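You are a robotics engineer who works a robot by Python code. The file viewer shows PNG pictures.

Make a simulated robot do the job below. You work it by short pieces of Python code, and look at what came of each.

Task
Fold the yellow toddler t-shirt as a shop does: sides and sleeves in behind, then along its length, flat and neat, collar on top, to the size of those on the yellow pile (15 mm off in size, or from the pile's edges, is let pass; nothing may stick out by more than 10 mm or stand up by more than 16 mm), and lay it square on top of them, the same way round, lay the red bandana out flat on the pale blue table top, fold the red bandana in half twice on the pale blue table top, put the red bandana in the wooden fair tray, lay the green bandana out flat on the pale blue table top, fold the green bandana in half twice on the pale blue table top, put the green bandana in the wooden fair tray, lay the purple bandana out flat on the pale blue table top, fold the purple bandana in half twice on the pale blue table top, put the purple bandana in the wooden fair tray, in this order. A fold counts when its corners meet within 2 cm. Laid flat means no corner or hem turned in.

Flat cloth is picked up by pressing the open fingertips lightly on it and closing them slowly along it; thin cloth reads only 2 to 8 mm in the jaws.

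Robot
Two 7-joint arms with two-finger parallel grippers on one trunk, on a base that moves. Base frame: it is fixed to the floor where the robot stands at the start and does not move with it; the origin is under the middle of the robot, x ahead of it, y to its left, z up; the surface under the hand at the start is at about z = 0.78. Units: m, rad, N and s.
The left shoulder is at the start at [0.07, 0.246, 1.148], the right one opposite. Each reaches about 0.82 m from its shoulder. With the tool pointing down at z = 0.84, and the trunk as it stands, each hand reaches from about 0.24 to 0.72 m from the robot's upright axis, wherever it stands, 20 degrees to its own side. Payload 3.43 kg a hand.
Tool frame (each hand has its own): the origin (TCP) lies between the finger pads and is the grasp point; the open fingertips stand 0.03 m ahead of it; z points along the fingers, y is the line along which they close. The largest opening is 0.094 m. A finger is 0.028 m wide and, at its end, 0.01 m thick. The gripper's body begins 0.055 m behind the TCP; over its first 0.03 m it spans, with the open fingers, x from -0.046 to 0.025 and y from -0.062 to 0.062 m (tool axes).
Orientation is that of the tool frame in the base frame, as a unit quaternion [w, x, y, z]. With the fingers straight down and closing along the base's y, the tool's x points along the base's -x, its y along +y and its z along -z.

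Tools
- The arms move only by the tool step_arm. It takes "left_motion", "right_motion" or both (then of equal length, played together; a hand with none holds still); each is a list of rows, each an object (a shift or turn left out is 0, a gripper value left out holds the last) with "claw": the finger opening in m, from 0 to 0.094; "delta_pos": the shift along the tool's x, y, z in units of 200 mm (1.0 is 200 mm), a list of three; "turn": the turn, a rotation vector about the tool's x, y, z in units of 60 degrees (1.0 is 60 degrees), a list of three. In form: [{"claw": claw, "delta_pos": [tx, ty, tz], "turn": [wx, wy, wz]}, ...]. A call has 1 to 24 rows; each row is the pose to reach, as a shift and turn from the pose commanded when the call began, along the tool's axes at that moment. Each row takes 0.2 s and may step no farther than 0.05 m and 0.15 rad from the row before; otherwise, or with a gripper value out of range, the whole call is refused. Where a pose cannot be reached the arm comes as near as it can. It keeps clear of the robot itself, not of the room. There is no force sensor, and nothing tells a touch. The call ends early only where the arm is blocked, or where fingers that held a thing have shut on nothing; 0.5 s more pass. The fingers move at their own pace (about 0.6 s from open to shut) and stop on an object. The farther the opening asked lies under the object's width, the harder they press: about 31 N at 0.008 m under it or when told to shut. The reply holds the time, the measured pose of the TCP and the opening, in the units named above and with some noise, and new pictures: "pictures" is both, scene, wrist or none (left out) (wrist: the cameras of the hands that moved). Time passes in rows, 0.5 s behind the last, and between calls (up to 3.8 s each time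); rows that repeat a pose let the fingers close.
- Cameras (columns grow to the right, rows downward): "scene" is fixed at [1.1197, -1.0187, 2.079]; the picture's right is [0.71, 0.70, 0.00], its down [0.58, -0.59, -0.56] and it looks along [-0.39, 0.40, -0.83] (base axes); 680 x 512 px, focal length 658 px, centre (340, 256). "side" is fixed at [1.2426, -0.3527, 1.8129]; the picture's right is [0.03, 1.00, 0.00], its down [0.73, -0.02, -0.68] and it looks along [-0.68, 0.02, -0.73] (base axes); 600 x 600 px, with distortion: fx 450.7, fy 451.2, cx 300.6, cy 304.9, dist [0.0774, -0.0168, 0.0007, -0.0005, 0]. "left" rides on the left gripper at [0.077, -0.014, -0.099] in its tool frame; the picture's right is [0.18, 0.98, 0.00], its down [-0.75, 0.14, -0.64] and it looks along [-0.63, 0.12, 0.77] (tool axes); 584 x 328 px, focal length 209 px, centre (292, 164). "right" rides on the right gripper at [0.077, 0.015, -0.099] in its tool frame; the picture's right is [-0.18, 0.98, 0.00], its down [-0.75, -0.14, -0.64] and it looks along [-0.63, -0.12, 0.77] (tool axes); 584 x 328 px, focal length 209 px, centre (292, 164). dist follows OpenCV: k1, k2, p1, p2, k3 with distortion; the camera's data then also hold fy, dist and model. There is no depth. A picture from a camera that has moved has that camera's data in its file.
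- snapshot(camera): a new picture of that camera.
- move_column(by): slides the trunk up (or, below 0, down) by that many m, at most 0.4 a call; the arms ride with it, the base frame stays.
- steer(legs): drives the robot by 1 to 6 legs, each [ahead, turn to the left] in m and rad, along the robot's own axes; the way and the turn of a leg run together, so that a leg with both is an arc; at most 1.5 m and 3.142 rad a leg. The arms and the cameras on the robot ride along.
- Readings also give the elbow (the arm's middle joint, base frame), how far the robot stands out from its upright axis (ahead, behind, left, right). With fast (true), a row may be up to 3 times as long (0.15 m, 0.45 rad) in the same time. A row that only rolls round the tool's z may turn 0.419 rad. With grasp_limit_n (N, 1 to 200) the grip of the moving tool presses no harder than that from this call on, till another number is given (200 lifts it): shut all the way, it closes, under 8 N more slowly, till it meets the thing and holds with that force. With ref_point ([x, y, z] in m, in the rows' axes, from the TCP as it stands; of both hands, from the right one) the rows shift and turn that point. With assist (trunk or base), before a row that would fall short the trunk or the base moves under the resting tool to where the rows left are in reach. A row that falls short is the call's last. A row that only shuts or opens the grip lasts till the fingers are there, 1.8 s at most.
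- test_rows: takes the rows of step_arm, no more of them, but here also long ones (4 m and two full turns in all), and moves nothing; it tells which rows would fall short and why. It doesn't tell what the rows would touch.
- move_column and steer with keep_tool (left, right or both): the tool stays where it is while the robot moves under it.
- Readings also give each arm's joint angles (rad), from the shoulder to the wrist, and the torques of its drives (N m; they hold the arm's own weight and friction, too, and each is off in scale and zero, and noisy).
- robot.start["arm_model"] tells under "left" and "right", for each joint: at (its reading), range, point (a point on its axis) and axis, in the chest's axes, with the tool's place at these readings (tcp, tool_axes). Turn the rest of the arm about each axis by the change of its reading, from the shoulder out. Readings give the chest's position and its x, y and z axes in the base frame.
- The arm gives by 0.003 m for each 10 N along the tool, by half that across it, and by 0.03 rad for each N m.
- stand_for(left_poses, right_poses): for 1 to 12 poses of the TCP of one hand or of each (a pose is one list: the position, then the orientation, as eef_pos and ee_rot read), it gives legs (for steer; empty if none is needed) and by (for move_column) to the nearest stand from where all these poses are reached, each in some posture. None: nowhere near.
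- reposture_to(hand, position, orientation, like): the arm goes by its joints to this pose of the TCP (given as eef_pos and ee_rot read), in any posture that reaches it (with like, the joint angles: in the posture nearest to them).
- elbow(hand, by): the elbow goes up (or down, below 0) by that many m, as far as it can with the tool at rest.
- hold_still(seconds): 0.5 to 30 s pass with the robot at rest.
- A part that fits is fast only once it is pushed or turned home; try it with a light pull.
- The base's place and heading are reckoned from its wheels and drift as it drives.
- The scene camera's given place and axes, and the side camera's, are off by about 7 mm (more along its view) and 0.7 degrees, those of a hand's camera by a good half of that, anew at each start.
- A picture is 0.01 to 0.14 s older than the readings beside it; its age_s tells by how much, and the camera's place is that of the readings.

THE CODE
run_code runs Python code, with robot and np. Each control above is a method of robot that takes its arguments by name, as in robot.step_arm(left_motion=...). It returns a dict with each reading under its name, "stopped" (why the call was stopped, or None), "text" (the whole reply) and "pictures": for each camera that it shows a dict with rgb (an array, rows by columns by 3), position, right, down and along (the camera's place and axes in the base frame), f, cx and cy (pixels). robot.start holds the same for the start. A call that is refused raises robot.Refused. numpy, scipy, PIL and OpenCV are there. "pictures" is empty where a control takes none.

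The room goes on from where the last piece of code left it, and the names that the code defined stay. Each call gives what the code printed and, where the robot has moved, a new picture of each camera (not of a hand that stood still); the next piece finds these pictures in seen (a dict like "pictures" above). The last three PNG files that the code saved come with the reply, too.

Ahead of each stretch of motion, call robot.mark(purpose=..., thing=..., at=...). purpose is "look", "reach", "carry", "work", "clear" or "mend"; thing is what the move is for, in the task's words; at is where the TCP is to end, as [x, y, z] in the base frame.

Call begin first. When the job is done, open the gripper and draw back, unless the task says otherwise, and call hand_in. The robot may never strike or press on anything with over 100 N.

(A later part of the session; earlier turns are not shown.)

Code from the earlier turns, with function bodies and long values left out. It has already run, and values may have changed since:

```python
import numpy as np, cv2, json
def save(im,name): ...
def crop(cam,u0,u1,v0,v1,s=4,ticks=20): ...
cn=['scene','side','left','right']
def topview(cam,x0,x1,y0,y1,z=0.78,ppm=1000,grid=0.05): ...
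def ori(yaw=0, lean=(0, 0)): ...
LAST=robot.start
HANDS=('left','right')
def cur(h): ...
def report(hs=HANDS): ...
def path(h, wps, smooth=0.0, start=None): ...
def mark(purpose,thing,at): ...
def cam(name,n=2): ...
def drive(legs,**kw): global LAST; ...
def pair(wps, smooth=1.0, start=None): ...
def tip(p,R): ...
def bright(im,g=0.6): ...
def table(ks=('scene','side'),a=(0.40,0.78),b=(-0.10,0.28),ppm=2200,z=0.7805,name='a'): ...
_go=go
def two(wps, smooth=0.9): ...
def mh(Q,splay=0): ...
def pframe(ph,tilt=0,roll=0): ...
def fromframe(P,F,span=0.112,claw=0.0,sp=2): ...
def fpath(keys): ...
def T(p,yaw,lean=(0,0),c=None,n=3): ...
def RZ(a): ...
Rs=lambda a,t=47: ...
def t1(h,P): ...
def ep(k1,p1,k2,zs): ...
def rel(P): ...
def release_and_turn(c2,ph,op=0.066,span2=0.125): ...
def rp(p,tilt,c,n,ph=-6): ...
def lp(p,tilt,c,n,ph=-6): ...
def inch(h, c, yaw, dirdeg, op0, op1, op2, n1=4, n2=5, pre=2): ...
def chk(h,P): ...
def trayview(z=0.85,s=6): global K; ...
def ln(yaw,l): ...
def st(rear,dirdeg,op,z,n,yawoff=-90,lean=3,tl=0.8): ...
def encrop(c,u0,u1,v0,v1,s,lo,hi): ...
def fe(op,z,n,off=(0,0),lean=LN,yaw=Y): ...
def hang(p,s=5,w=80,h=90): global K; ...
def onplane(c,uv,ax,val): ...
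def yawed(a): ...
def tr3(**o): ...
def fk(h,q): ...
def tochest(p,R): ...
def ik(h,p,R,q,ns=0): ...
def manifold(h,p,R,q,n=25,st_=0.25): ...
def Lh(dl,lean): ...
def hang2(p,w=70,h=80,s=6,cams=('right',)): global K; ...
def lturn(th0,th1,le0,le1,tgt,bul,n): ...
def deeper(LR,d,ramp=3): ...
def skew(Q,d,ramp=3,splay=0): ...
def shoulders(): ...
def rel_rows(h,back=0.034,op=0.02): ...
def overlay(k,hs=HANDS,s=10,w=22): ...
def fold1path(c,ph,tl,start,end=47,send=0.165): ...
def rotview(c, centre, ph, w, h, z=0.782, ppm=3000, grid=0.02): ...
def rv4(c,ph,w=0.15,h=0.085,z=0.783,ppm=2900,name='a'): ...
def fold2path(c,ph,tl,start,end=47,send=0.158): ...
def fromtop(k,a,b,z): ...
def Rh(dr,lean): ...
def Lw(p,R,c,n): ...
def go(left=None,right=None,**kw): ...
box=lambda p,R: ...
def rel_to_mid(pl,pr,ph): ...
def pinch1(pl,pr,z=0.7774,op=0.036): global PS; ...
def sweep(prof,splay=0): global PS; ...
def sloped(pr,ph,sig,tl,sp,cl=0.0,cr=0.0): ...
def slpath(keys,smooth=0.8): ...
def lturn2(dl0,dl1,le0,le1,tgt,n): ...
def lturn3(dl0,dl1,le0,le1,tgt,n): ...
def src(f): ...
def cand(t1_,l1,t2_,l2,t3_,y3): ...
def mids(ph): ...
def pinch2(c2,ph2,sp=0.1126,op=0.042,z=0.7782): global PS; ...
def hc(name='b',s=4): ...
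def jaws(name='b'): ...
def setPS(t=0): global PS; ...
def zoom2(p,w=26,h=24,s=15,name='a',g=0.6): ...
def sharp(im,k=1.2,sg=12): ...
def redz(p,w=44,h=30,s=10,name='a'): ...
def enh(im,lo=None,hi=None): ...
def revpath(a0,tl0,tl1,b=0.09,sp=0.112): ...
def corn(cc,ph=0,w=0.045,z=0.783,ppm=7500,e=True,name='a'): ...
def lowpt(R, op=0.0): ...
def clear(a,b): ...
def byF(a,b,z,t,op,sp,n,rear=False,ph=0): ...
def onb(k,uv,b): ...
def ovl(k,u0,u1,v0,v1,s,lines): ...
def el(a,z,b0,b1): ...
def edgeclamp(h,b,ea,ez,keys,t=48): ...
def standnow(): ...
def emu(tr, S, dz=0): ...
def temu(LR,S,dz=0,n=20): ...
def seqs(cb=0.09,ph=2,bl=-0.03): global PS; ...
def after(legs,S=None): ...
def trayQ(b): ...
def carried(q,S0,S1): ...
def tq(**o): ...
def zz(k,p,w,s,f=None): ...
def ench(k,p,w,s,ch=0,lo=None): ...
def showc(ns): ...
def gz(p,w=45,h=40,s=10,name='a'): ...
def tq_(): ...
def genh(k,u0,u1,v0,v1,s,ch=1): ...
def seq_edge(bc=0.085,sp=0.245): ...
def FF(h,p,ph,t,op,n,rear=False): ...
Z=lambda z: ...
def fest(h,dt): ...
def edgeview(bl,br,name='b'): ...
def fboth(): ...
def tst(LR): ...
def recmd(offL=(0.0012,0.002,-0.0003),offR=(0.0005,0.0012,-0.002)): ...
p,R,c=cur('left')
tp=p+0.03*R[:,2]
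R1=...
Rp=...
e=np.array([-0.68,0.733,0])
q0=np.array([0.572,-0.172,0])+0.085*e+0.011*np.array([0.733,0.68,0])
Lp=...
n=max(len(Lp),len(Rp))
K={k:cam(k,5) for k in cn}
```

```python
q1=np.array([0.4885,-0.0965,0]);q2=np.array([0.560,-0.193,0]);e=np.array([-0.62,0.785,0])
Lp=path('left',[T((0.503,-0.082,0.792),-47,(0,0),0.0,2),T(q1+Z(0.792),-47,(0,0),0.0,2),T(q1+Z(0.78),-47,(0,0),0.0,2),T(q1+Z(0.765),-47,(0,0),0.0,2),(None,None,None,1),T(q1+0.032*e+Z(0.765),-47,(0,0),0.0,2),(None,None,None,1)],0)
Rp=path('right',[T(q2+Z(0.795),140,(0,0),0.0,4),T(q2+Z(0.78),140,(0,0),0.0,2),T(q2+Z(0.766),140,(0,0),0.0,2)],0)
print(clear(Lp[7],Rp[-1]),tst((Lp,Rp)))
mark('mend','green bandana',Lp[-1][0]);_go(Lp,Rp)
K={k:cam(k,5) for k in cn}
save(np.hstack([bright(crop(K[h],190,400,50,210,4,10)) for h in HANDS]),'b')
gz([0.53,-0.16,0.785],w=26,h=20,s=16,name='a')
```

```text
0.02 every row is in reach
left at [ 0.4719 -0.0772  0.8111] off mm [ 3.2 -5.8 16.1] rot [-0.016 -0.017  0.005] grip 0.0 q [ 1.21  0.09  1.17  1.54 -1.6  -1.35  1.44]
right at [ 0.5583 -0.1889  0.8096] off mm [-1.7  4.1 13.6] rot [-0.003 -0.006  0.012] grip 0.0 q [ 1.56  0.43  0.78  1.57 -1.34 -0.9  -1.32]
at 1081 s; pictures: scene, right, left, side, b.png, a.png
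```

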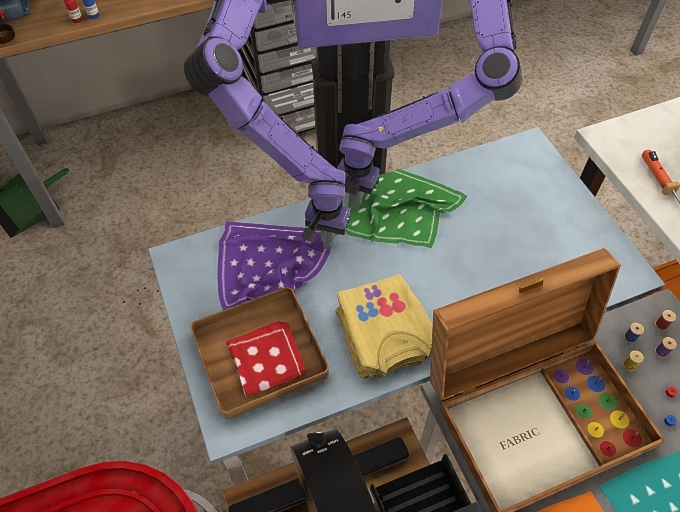

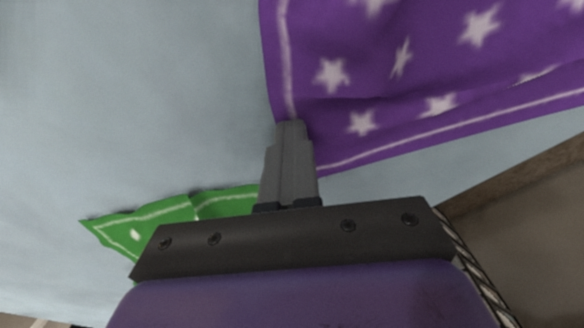

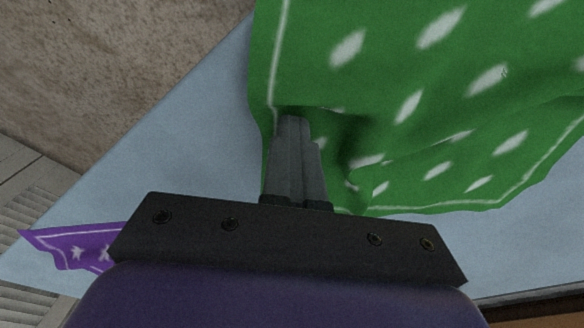

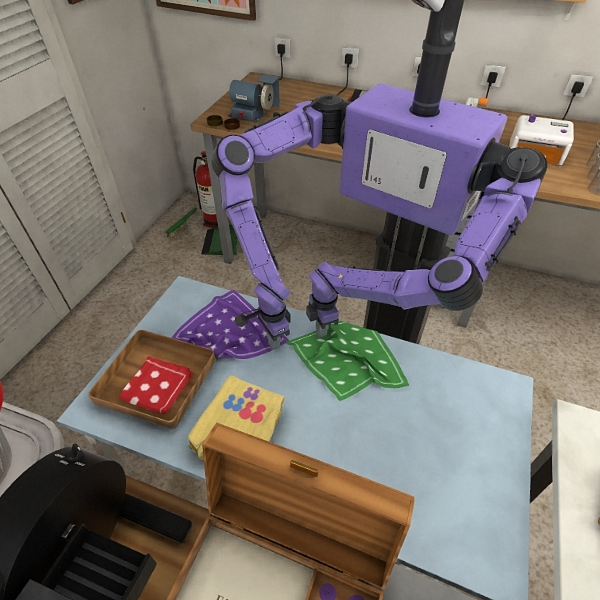

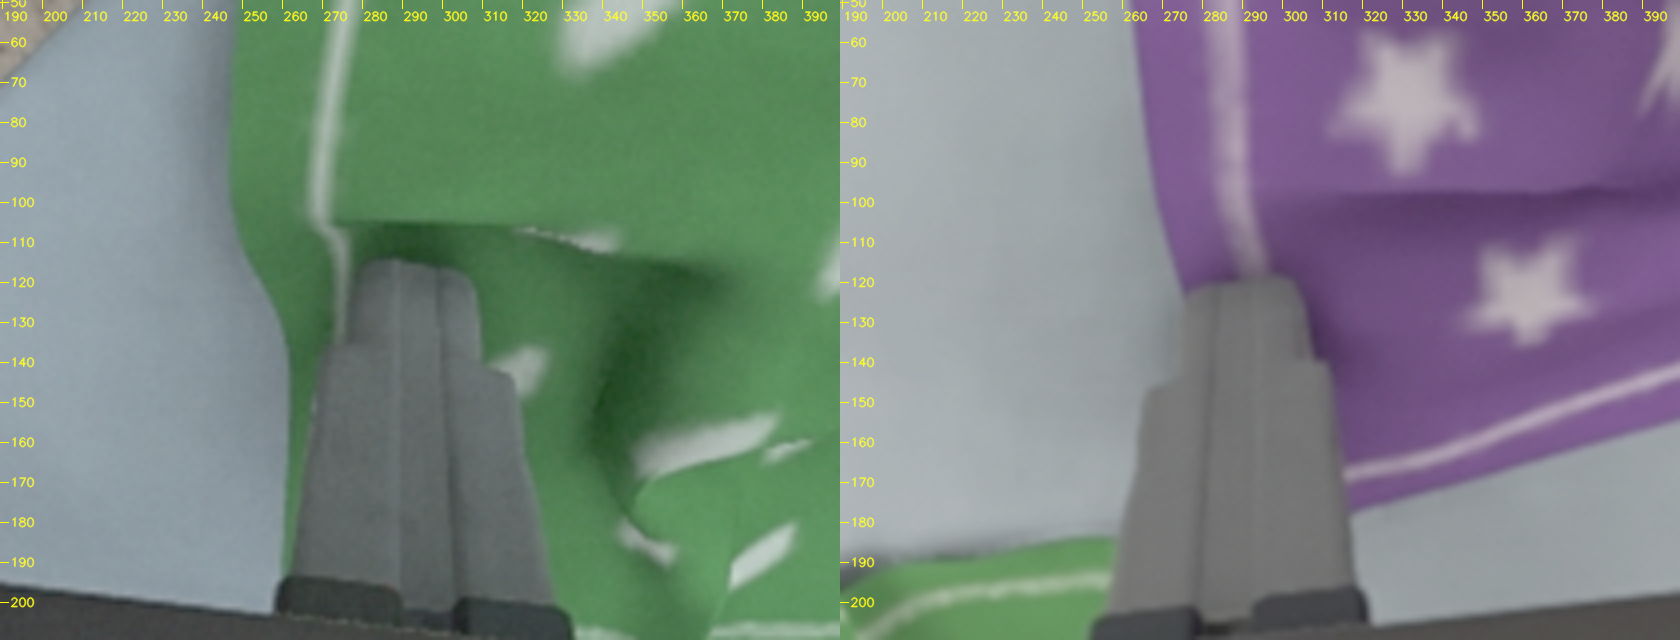

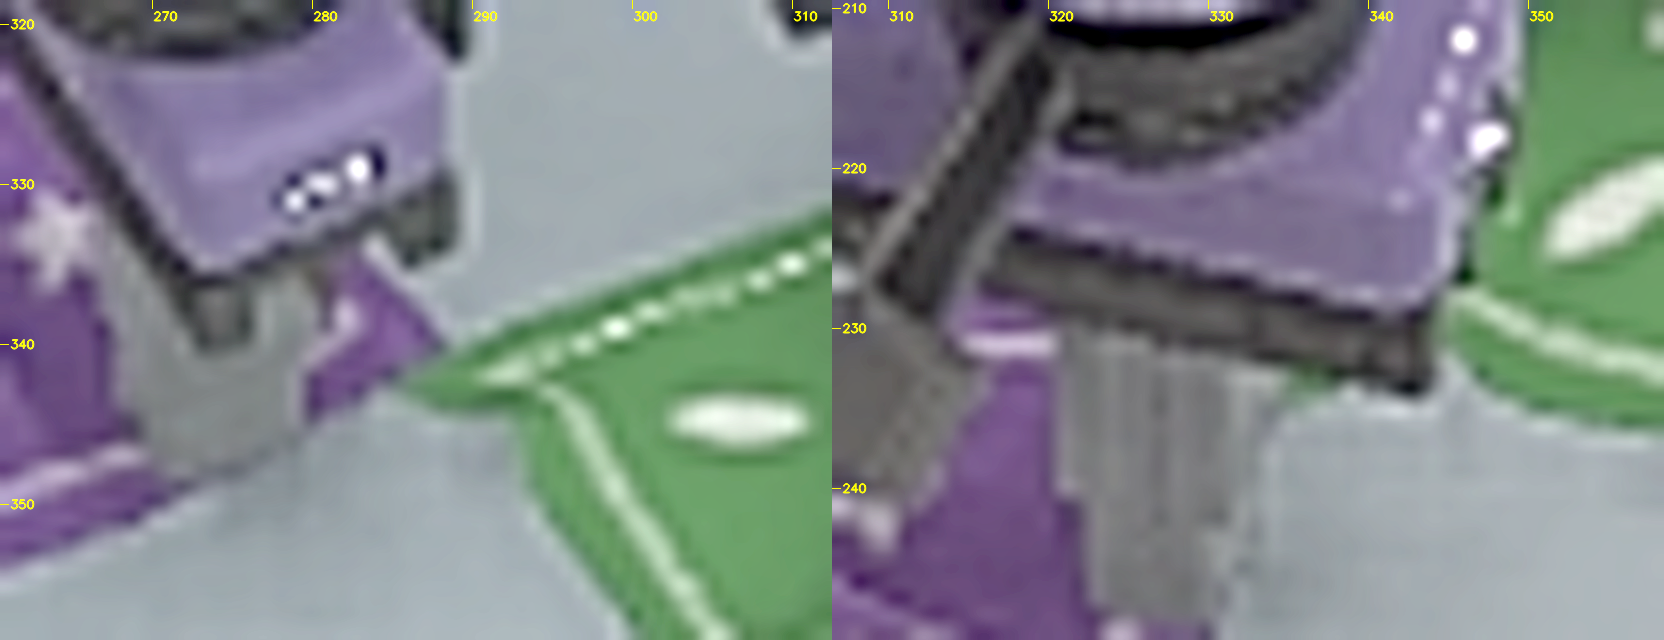

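```python
t0={k:np.array(LAST[k]) for k in LAST if 'torq' in k}
Lp=path('left',[T(q1+0.052*e+Z(0.764),-47,(0,0),0.0,1),(None,None,None,1)],0)
print(t1('left',Lp));_go(Lp);fboth()
K={k:cam(k,8) for k in cn}
save(np.hstack([bright(crop(K[h],190,400,50,210,4,10)) for h in HANDS]),'b')
gz([0.53,-0.16,0.785],w=20,h=16,s=22,name='a')
```

```text
every row is in reach
left at [ 0.461  -0.0628  0.8112] off mm [ 4.8 -7.2 17.2] rot [-0.023 -0.024  0.005] grip 0.0 q [ 1.22  0.12  1.14  1.63 -1.64 -1.34  1.49]
left [-5.9  5.8  1.7] [ 4.8 -7.2 17.2]
right [ 2.3 -8.4  2.5] [-3.   7.9 13.6]
at 1082 s; pictures: scene, right, left, side, b.png, a.png
```

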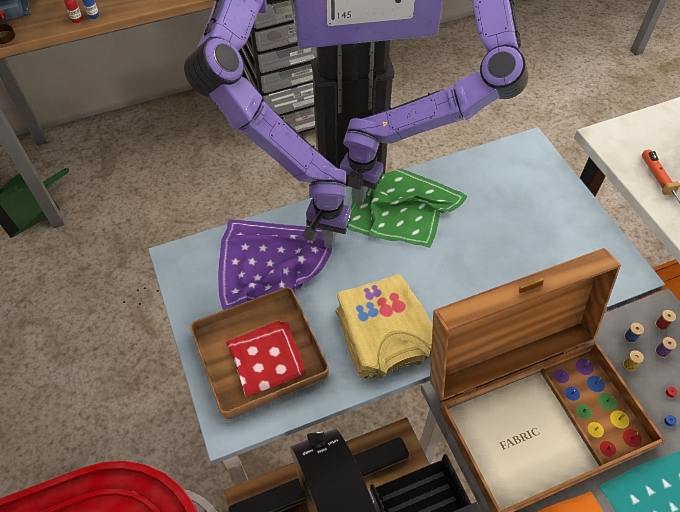

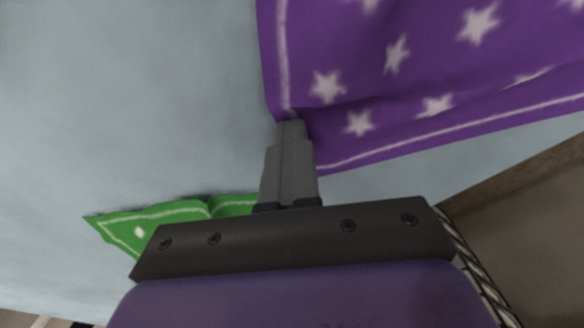

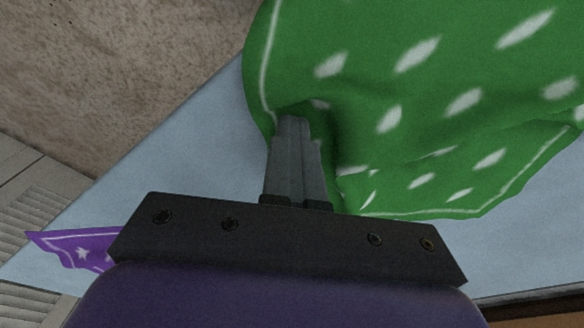

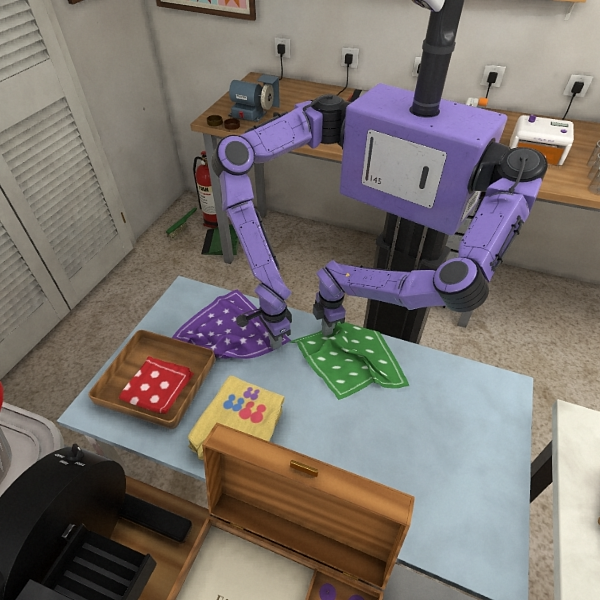

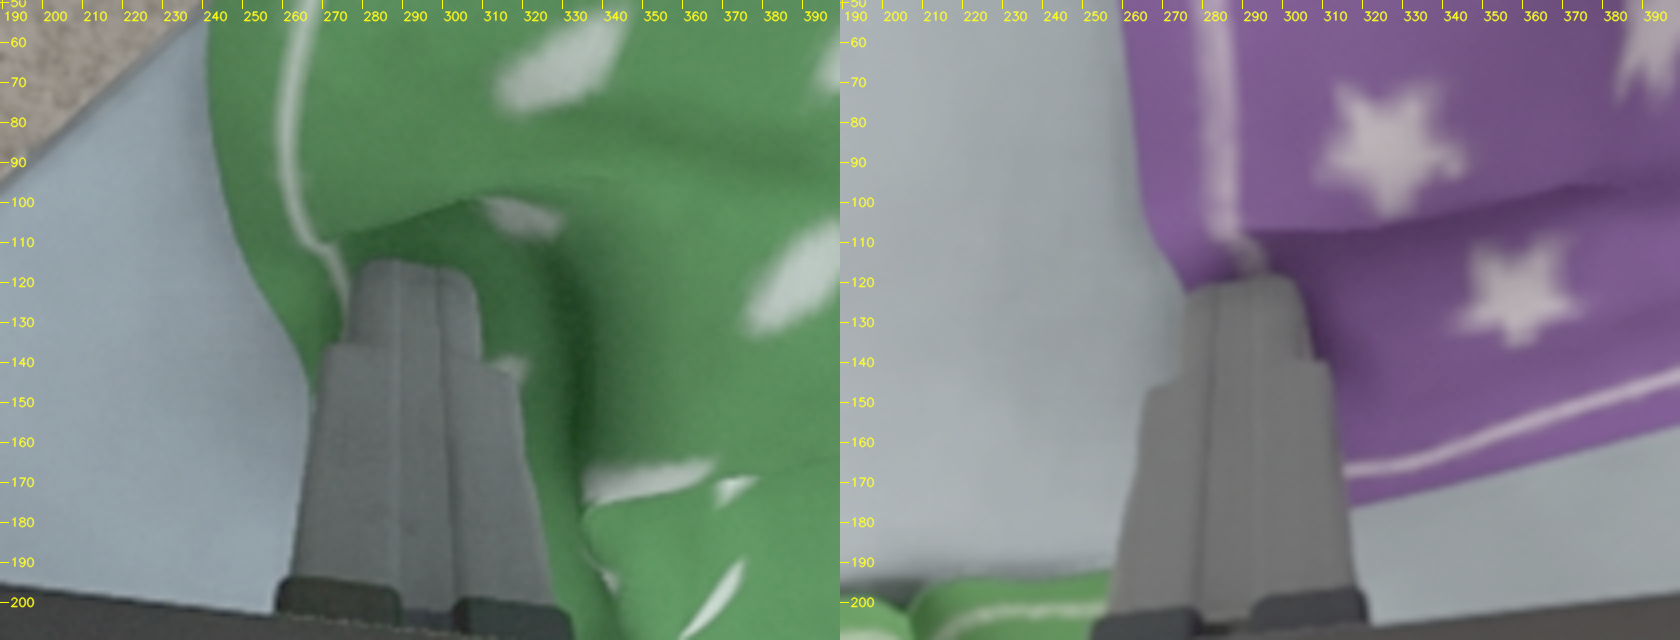

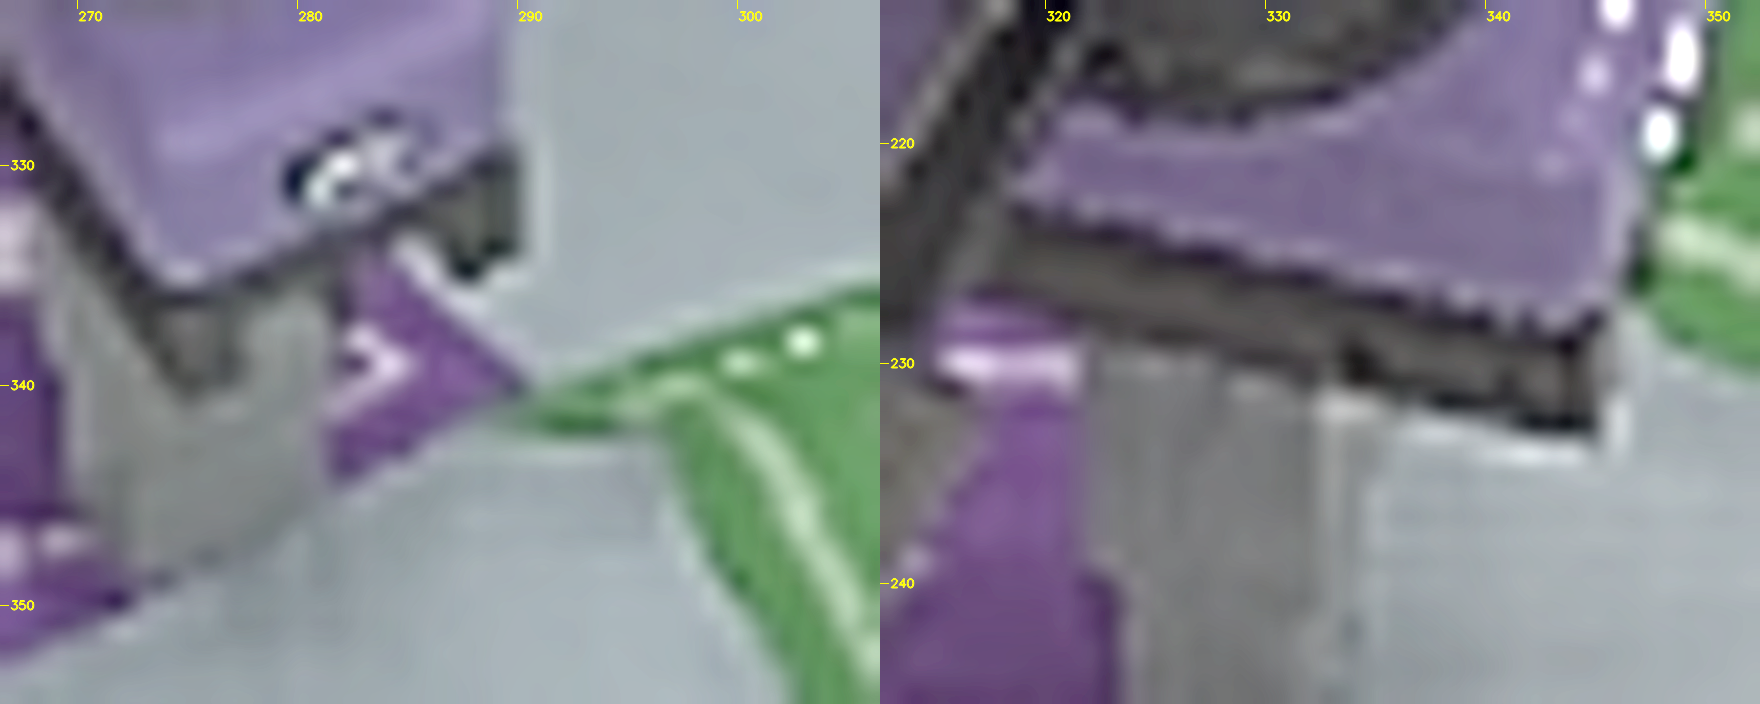

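```python
pl_=q1+0.04*e
Lp=path('left',[T(pl_+Z(0.772),-47,(0,0),0.0,1),T(q1+0.025*e+Z(0.779),-47,(0,0),0.0,2),T(q1+0.025*e+Z(0.81),-50,(0,0),0.0,2),T((0.55,0.0,0.845),-85,(0,0),0.0,5),T((0.635,0.055,0.825),-120,(0,0),0.0,5)],0.4)
Rp=path('right',[(None,None,None,2),T(q2+Z(0.779),140,(0,0),0.0,2),T(q2+Z(0.82),135,(0,0),0.0,3),T((0.538,-0.132,0.825),75,(0,0),0.0,8)],0.4)
print(min(clear(a,b) for a,b in zip(Lp,Rp)),chk('left',Lp),chk('right',Rp))
mark('reach','green bandana',Rp[-1][0]);go(Lp,Rp)
K={k:cam(k,5) for k in cn}
save(np.hstack([bright(crop(K[h],130,460,20,210,3,20)) for h in HANDS]),'b')
table(ks=('side','scene'),a=(0.36,0.72),b=(-0.48,0.26),ppm=1250,name='a')
```

```text
0.044 [0.023 0.122] [0.014 0.131]
left at [0.6355 0.0577 0.8564] off mm [0.5 2.7 1.4] rot [ 0.006 -0.     0.007] grip 0.0 q [ 1.31  0.55  1.29  1.6  -1.43 -1.39 -0.31]
right at [ 0.535  -0.1293  0.8531] off mm [-3.   2.7 -1.9] rot [-0.01  -0.005  0.013] grip 0.0 q [ 1.77  0.27  0.68  1.78 -1.3  -0.84  0.04]
at 1085 s; pictures: scene, right, left, side, b.png, a.png
```

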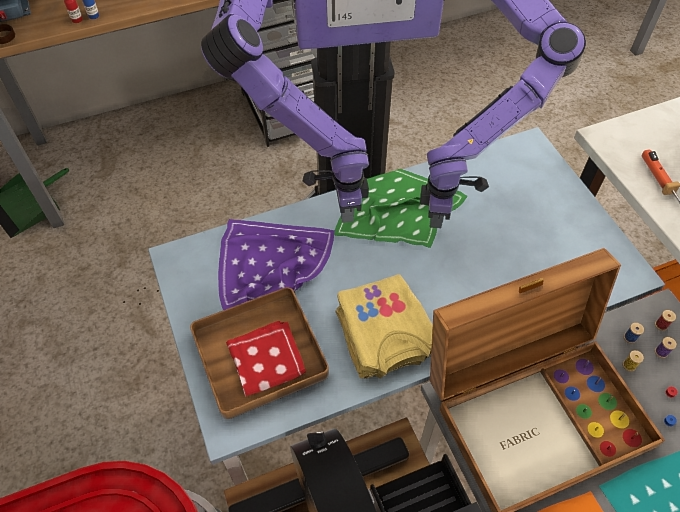

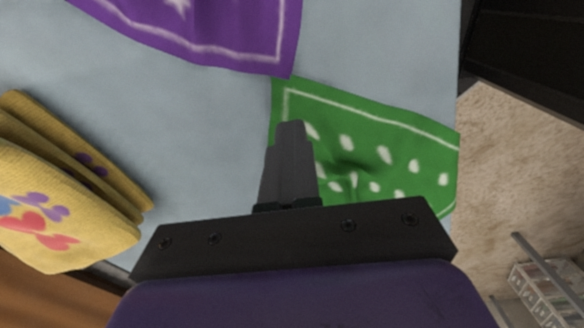

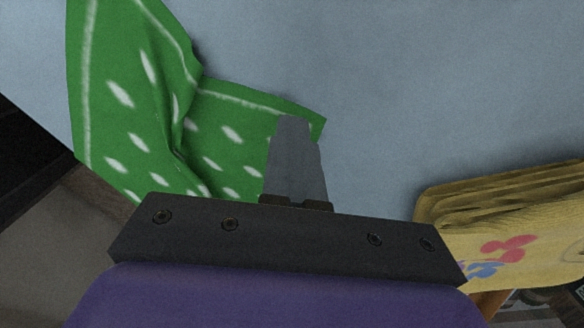

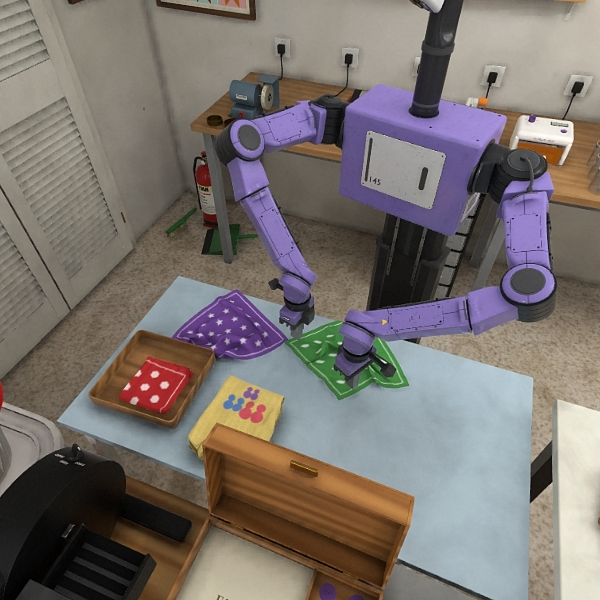

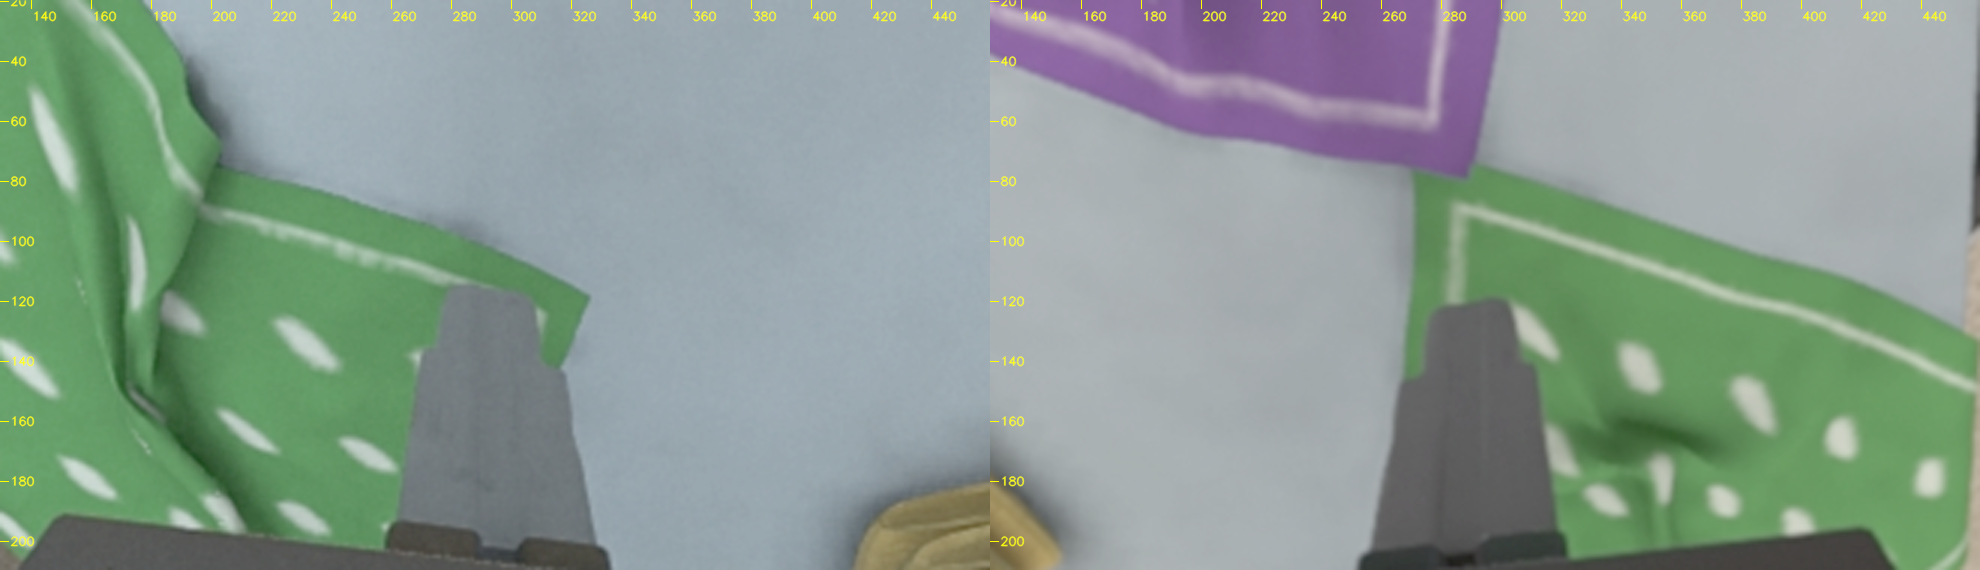

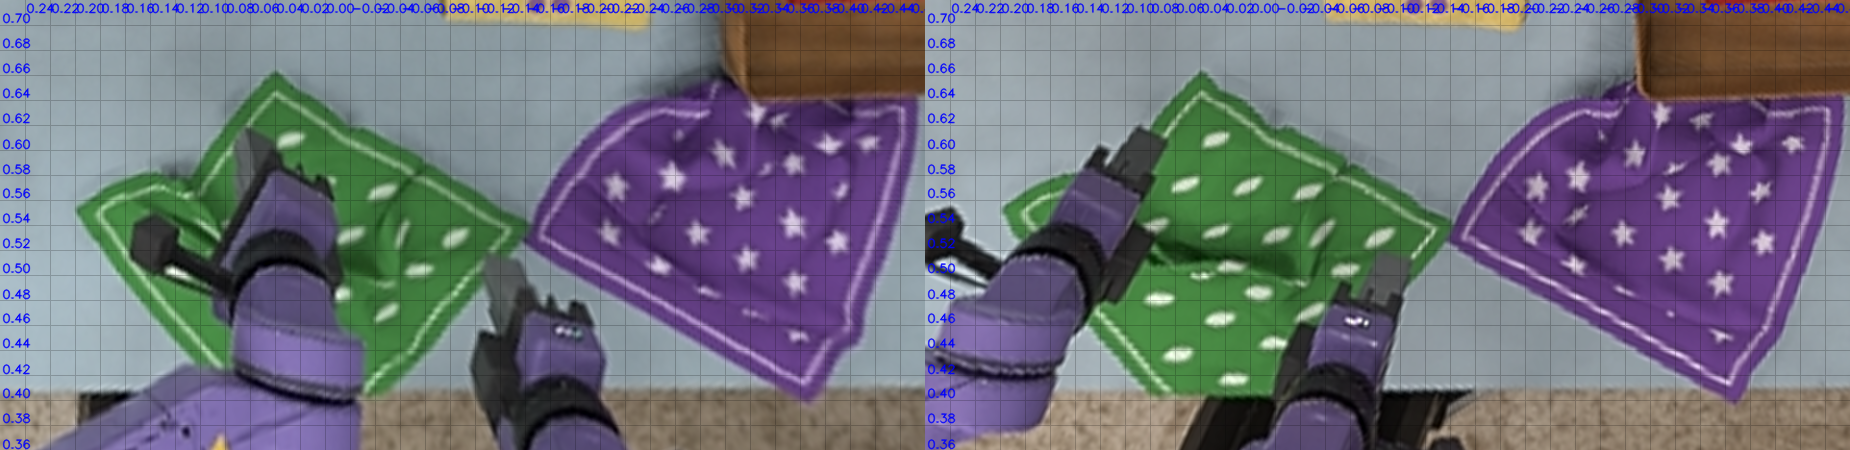

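```python
K={k:cam(k,1) for k in cn}
report()
print(standnow())
for f in [T,path,go,_go,tst,table,pair,mh,pinch1,fold1path,sweep,release_and_turn,pinch2]:
    try: print(src(f))
    except Exception as e: print(f,e)
table(ks=['side','scene'],a=(0.3,1.0),b=(-0.62,0.5),ppm=900)
```

```text
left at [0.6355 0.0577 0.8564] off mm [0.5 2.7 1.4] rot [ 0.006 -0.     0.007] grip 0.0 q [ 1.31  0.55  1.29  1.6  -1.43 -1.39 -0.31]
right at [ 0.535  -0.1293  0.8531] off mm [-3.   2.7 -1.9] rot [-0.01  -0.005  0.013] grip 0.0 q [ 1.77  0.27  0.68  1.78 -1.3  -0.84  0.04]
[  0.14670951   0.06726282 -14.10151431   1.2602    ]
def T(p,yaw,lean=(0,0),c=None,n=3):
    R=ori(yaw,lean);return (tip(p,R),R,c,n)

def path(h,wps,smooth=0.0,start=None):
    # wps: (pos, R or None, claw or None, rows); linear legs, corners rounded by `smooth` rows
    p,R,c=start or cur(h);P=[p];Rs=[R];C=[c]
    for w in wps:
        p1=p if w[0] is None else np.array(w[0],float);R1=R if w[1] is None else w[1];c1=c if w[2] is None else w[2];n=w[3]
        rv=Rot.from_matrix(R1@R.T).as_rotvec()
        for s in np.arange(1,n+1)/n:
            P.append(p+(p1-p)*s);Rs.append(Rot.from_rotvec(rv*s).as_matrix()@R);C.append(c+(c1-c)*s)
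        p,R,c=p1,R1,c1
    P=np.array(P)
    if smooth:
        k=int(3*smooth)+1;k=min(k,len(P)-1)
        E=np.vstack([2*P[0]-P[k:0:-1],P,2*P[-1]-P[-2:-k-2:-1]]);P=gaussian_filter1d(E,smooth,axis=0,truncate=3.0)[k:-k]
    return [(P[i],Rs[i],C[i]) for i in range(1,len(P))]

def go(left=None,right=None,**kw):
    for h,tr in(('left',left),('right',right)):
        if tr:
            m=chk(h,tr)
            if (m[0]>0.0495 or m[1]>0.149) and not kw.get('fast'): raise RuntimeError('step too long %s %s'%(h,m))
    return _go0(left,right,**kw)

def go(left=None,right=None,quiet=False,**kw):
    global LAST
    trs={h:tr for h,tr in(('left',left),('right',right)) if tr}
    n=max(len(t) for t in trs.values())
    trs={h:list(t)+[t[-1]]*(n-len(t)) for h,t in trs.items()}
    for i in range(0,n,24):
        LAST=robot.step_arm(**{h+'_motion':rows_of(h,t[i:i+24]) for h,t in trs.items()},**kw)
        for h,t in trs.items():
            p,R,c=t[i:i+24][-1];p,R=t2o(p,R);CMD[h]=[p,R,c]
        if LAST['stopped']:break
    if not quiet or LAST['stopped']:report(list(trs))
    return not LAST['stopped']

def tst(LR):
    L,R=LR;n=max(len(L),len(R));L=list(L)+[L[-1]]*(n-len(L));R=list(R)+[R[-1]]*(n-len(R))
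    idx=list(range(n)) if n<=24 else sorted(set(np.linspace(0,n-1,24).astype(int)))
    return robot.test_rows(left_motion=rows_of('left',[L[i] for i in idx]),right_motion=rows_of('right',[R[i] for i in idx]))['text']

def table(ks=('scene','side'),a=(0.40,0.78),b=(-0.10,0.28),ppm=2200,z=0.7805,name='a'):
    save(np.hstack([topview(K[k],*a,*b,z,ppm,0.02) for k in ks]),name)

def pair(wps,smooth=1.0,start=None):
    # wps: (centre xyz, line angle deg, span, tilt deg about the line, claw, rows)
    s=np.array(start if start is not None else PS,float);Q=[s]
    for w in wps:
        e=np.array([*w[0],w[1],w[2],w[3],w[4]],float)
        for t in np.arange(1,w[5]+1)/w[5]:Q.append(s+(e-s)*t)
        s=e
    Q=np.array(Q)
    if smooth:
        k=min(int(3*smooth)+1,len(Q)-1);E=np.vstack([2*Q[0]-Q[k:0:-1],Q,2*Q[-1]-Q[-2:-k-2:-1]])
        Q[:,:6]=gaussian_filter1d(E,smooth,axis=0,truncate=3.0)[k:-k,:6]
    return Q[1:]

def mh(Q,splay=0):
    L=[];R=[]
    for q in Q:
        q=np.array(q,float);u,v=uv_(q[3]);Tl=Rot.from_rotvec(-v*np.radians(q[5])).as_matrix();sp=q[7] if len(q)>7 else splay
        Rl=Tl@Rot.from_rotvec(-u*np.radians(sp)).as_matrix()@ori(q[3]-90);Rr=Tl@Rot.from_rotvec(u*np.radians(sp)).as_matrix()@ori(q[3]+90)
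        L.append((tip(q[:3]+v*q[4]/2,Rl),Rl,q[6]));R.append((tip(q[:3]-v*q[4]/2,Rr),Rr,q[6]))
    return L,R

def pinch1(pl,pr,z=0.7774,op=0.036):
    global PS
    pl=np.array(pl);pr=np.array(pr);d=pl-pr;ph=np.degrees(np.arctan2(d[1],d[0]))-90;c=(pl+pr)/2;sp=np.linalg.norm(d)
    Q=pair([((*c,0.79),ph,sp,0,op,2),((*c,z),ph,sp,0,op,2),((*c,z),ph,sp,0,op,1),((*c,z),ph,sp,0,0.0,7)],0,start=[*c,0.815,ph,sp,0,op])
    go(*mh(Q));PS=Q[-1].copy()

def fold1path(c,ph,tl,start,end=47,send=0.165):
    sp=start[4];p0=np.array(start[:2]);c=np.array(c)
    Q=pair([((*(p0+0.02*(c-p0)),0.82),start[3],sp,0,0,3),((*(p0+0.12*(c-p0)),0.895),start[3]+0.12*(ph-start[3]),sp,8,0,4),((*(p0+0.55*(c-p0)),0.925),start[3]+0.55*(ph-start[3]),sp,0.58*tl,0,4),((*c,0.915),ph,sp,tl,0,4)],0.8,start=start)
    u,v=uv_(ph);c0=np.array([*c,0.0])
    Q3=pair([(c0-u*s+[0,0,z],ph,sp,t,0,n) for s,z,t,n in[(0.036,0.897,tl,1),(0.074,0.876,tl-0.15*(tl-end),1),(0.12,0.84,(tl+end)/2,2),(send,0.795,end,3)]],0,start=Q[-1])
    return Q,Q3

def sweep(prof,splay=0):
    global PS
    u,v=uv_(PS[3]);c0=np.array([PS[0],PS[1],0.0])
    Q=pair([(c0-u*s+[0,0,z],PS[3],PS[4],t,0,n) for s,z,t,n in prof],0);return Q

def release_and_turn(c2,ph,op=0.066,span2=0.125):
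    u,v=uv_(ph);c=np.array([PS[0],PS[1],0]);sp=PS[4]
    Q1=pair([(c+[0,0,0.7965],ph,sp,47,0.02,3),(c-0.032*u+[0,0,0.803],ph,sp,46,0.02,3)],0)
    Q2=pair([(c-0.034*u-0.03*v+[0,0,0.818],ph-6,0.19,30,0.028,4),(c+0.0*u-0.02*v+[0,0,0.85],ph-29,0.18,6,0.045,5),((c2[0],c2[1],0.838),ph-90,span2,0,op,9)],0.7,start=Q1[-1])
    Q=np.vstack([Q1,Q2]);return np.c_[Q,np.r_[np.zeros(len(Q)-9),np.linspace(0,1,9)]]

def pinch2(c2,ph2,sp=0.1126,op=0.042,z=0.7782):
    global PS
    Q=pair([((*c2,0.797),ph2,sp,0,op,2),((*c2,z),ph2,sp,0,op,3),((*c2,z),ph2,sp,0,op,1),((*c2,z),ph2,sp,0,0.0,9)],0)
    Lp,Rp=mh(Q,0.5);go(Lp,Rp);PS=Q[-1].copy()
at 1085 s; pictures: none, as the robot has not moved
```

```python
print(src(save));print(src(topview));print(src(cam));print(src(mark));print(src(ori));print(src(tip))
table(ks=['side','scene'],a=(0.3,1.0),b=(-0.62,0.5),ppm=900,name='a')
```

```text
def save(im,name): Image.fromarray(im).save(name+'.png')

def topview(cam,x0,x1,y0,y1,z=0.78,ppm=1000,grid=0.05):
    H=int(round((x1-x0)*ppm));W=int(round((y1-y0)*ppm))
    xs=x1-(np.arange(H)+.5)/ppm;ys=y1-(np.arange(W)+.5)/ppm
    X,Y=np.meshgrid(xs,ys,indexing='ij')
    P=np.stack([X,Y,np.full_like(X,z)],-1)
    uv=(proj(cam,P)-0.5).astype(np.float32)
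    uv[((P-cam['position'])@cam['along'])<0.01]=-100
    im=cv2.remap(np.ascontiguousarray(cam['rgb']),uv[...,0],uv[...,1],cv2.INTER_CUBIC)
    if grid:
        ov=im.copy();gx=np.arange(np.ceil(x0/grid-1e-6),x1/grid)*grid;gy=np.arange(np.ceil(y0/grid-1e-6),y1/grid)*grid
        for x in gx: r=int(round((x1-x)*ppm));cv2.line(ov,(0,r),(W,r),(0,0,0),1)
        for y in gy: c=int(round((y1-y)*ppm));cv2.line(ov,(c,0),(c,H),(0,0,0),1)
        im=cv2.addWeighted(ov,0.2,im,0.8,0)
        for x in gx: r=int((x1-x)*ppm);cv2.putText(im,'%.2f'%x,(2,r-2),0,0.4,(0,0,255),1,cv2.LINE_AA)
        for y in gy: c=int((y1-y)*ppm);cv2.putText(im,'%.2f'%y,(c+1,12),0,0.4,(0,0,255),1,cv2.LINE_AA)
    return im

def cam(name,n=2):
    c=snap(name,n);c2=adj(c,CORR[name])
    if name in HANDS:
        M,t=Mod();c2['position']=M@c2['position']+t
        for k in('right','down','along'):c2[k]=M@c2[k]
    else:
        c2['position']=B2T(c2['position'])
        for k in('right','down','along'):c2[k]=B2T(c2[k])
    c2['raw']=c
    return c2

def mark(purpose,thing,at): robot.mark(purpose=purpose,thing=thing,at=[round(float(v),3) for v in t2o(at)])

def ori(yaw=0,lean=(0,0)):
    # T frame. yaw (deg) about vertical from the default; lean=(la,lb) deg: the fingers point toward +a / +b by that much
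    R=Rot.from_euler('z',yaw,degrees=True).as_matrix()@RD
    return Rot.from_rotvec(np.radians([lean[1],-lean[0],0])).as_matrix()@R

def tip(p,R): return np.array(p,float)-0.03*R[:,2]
at 1085 s; pictures: none, as the robot has not moved
```

```python
import os,time
print(os.getcwd(),[(f,round(time.time()-os.path.getmtime(f))) for f in os.listdir('.') if f.endswith('.png')][:30])
```

```text
/workdir/runs/start0 [('a.png', 6), ('c2.png', 16700), ('c.png', 1569), ('b2.png', 16702), ('b.png', 53)]
at 1085 s; pictures: none, as the robot has not moved
```

View /workdir/runs/start0/a.png

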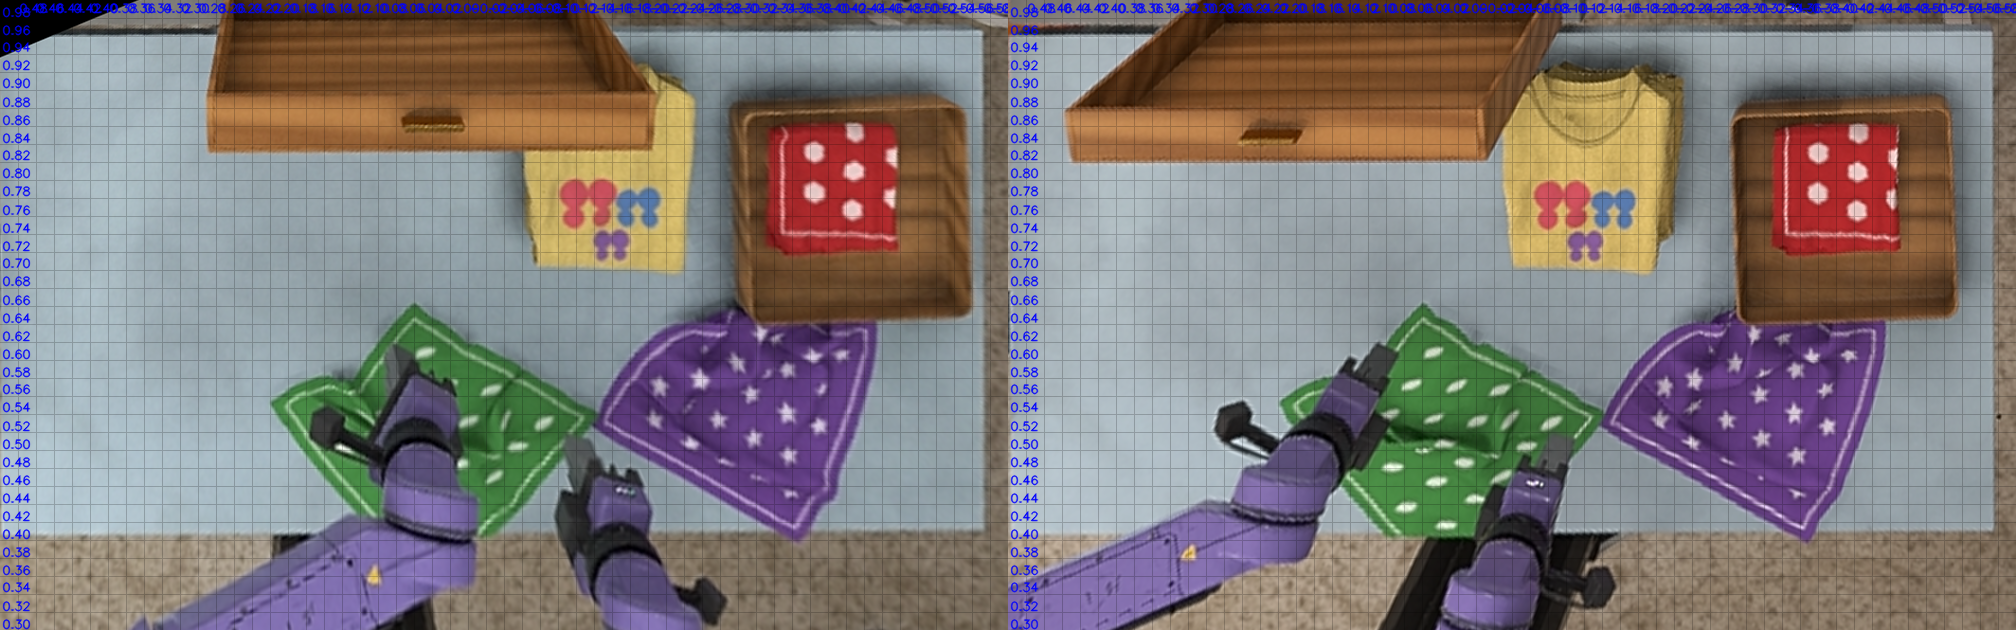

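```python
K={k:cam(k,2) for k in cn}
table(ks=['left','right'],a=(0.38,0.76),b=(-0.24,0.28),ppm=1800,name='a')
save(np.hstack([K['left']['rgb'],K['right']['rgb']]),'b')
```

```text
at 1085 s; pictures: a.png, b.png
```

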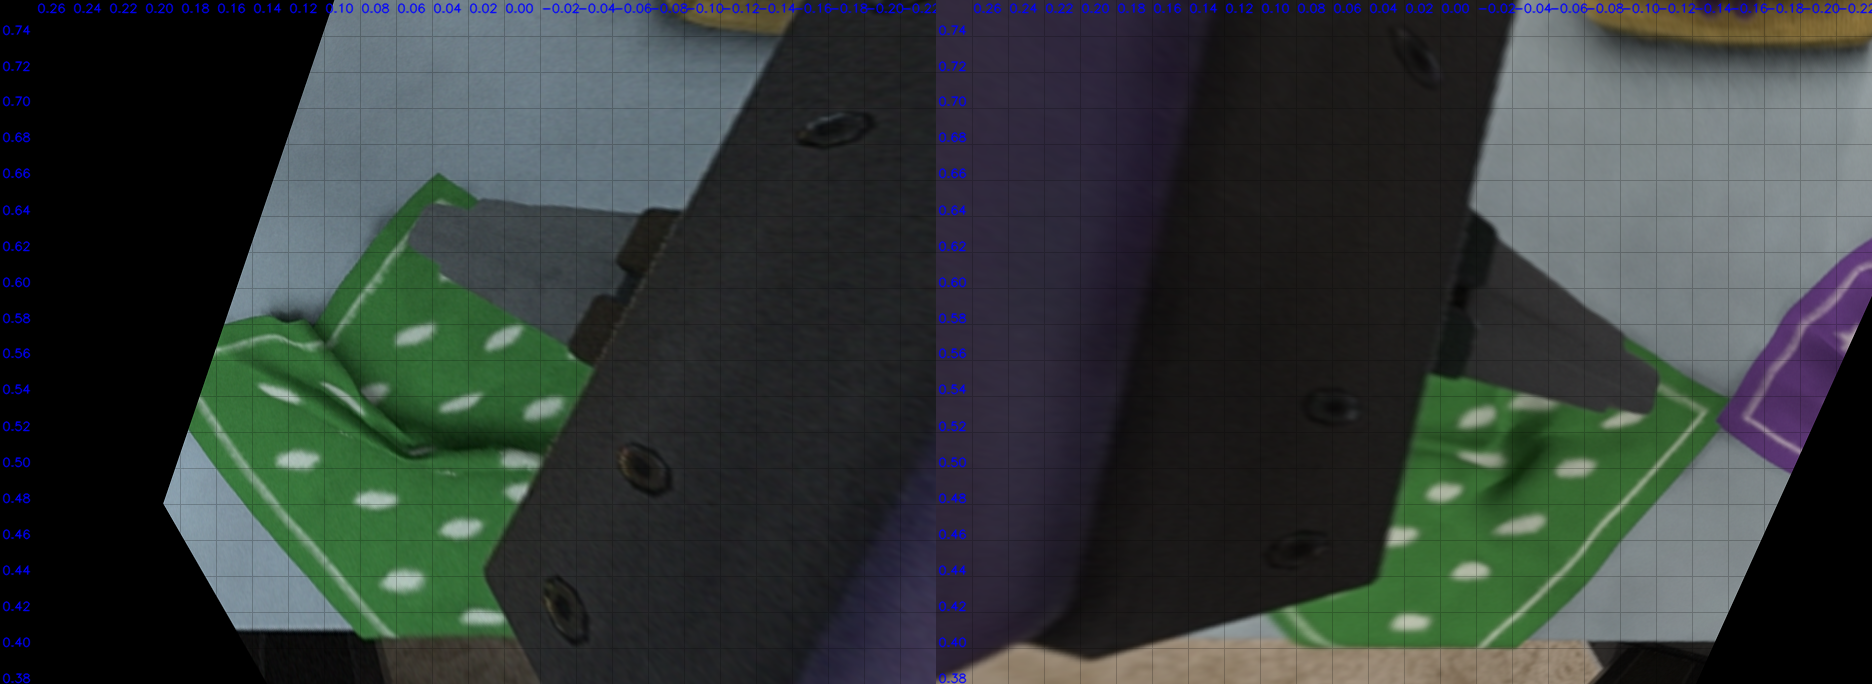

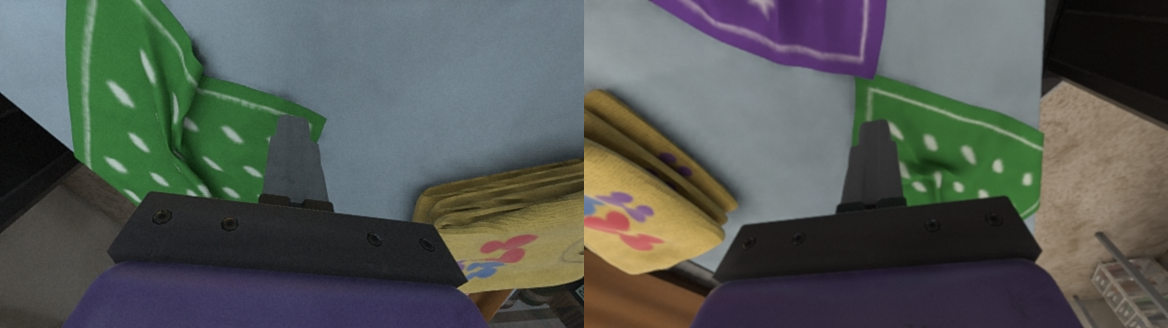

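```python
print(src(showc))
import linecache
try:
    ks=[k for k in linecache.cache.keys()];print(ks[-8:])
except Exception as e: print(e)
print(src(report));print(src(clear));print(src(emu));print(src(temu));print(src(drive));print(src(after))
```

```text
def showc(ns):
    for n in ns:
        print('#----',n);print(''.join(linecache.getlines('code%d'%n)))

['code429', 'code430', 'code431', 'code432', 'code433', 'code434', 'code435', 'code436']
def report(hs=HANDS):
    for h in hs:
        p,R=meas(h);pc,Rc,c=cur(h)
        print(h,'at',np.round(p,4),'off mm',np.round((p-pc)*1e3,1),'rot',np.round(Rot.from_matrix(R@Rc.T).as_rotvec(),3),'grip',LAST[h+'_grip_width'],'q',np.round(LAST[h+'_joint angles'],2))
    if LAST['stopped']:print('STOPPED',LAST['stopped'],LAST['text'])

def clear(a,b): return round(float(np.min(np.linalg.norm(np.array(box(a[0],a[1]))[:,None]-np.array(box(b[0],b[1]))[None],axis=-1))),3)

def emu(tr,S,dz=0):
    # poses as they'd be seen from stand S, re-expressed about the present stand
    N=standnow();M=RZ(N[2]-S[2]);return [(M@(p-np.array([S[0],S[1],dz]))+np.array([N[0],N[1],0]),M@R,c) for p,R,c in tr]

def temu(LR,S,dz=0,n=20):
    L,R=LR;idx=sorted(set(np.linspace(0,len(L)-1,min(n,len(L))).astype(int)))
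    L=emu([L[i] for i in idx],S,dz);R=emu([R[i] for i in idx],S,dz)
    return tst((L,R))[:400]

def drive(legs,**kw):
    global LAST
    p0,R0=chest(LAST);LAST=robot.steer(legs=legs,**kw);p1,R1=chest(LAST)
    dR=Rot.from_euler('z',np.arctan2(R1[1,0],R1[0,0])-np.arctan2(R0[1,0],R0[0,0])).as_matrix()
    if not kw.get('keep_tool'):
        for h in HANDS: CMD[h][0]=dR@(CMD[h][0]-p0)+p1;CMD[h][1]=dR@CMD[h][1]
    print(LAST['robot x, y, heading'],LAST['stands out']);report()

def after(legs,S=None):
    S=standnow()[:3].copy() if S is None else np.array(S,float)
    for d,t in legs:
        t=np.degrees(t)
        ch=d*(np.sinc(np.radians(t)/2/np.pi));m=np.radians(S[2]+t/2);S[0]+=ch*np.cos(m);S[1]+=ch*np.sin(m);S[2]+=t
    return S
at 1085 s; pictures: none, as the robot has not moved
```

```python
zl,zr=0.7786,0.7792
Lp=path('left',[T((0.636,0.053,0.795),-120,(0,0),0.0,2),T((0.636,0.053,zl),-120,(0,0),0.0,2),(None,None,None,1),T((0.690,0.115,zl),-113,(0,0),0.0,6),T((0.716,0.204,zl),-101,(0,0),0.0,8)],0)
Rp=path('right',[T((0.538,-0.132,0.795),75,(0,0),0.0,2),T((0.538,-0.132,zr),75,(0,0),0.0,2),(None,None,None,1),T((0.592,-0.086,zr),82,(0,0),0.0,6),T((0.676,-0.029,zr),94,(0,0),0.0,8)],0)
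print([round(float(np.linalg.norm(a[0]-b[0])),3) for a,b in zip(Lp,Rp)])
print(tst((Lp,Rp)))
mark('work','green bandana',Rp[-1][0]);go(Lp,Rp)
K={k:cam(k,2) for k in cn}
table(ks=['side','scene'],a=(0.36,0.8),b=(-0.42,0.32),ppm=1300,name='a')
```

```text
[0.21, 0.209, 0.209, 0.209, 0.209, 0.212, 0.214, 0.216, 0.219, 0.221, 0.224, 0.224, 0.225, 0.226, 0.228, 0.229, 0.232, 0.234, 0.236]
every row is in reach
left at [0.7151 0.2069 0.8113] off mm [-0.9  2.9  2.7] rot [ 0.004 -0.008  0.002] grip 0.0 q [ 1.22  0.79  1.31  1.4  -1.43 -1.21 -0.48]
right at [ 0.6719 -0.025   0.8093] off mm [-4.1  4.   0.1] rot [-0.005  0.003  0.012] grip 0.0 q [ 1.32 -0.19  0.92  0.74 -0.95 -1.17 -0.66]
at 1090 s; pictures: scene, right, left, side, a.png
```

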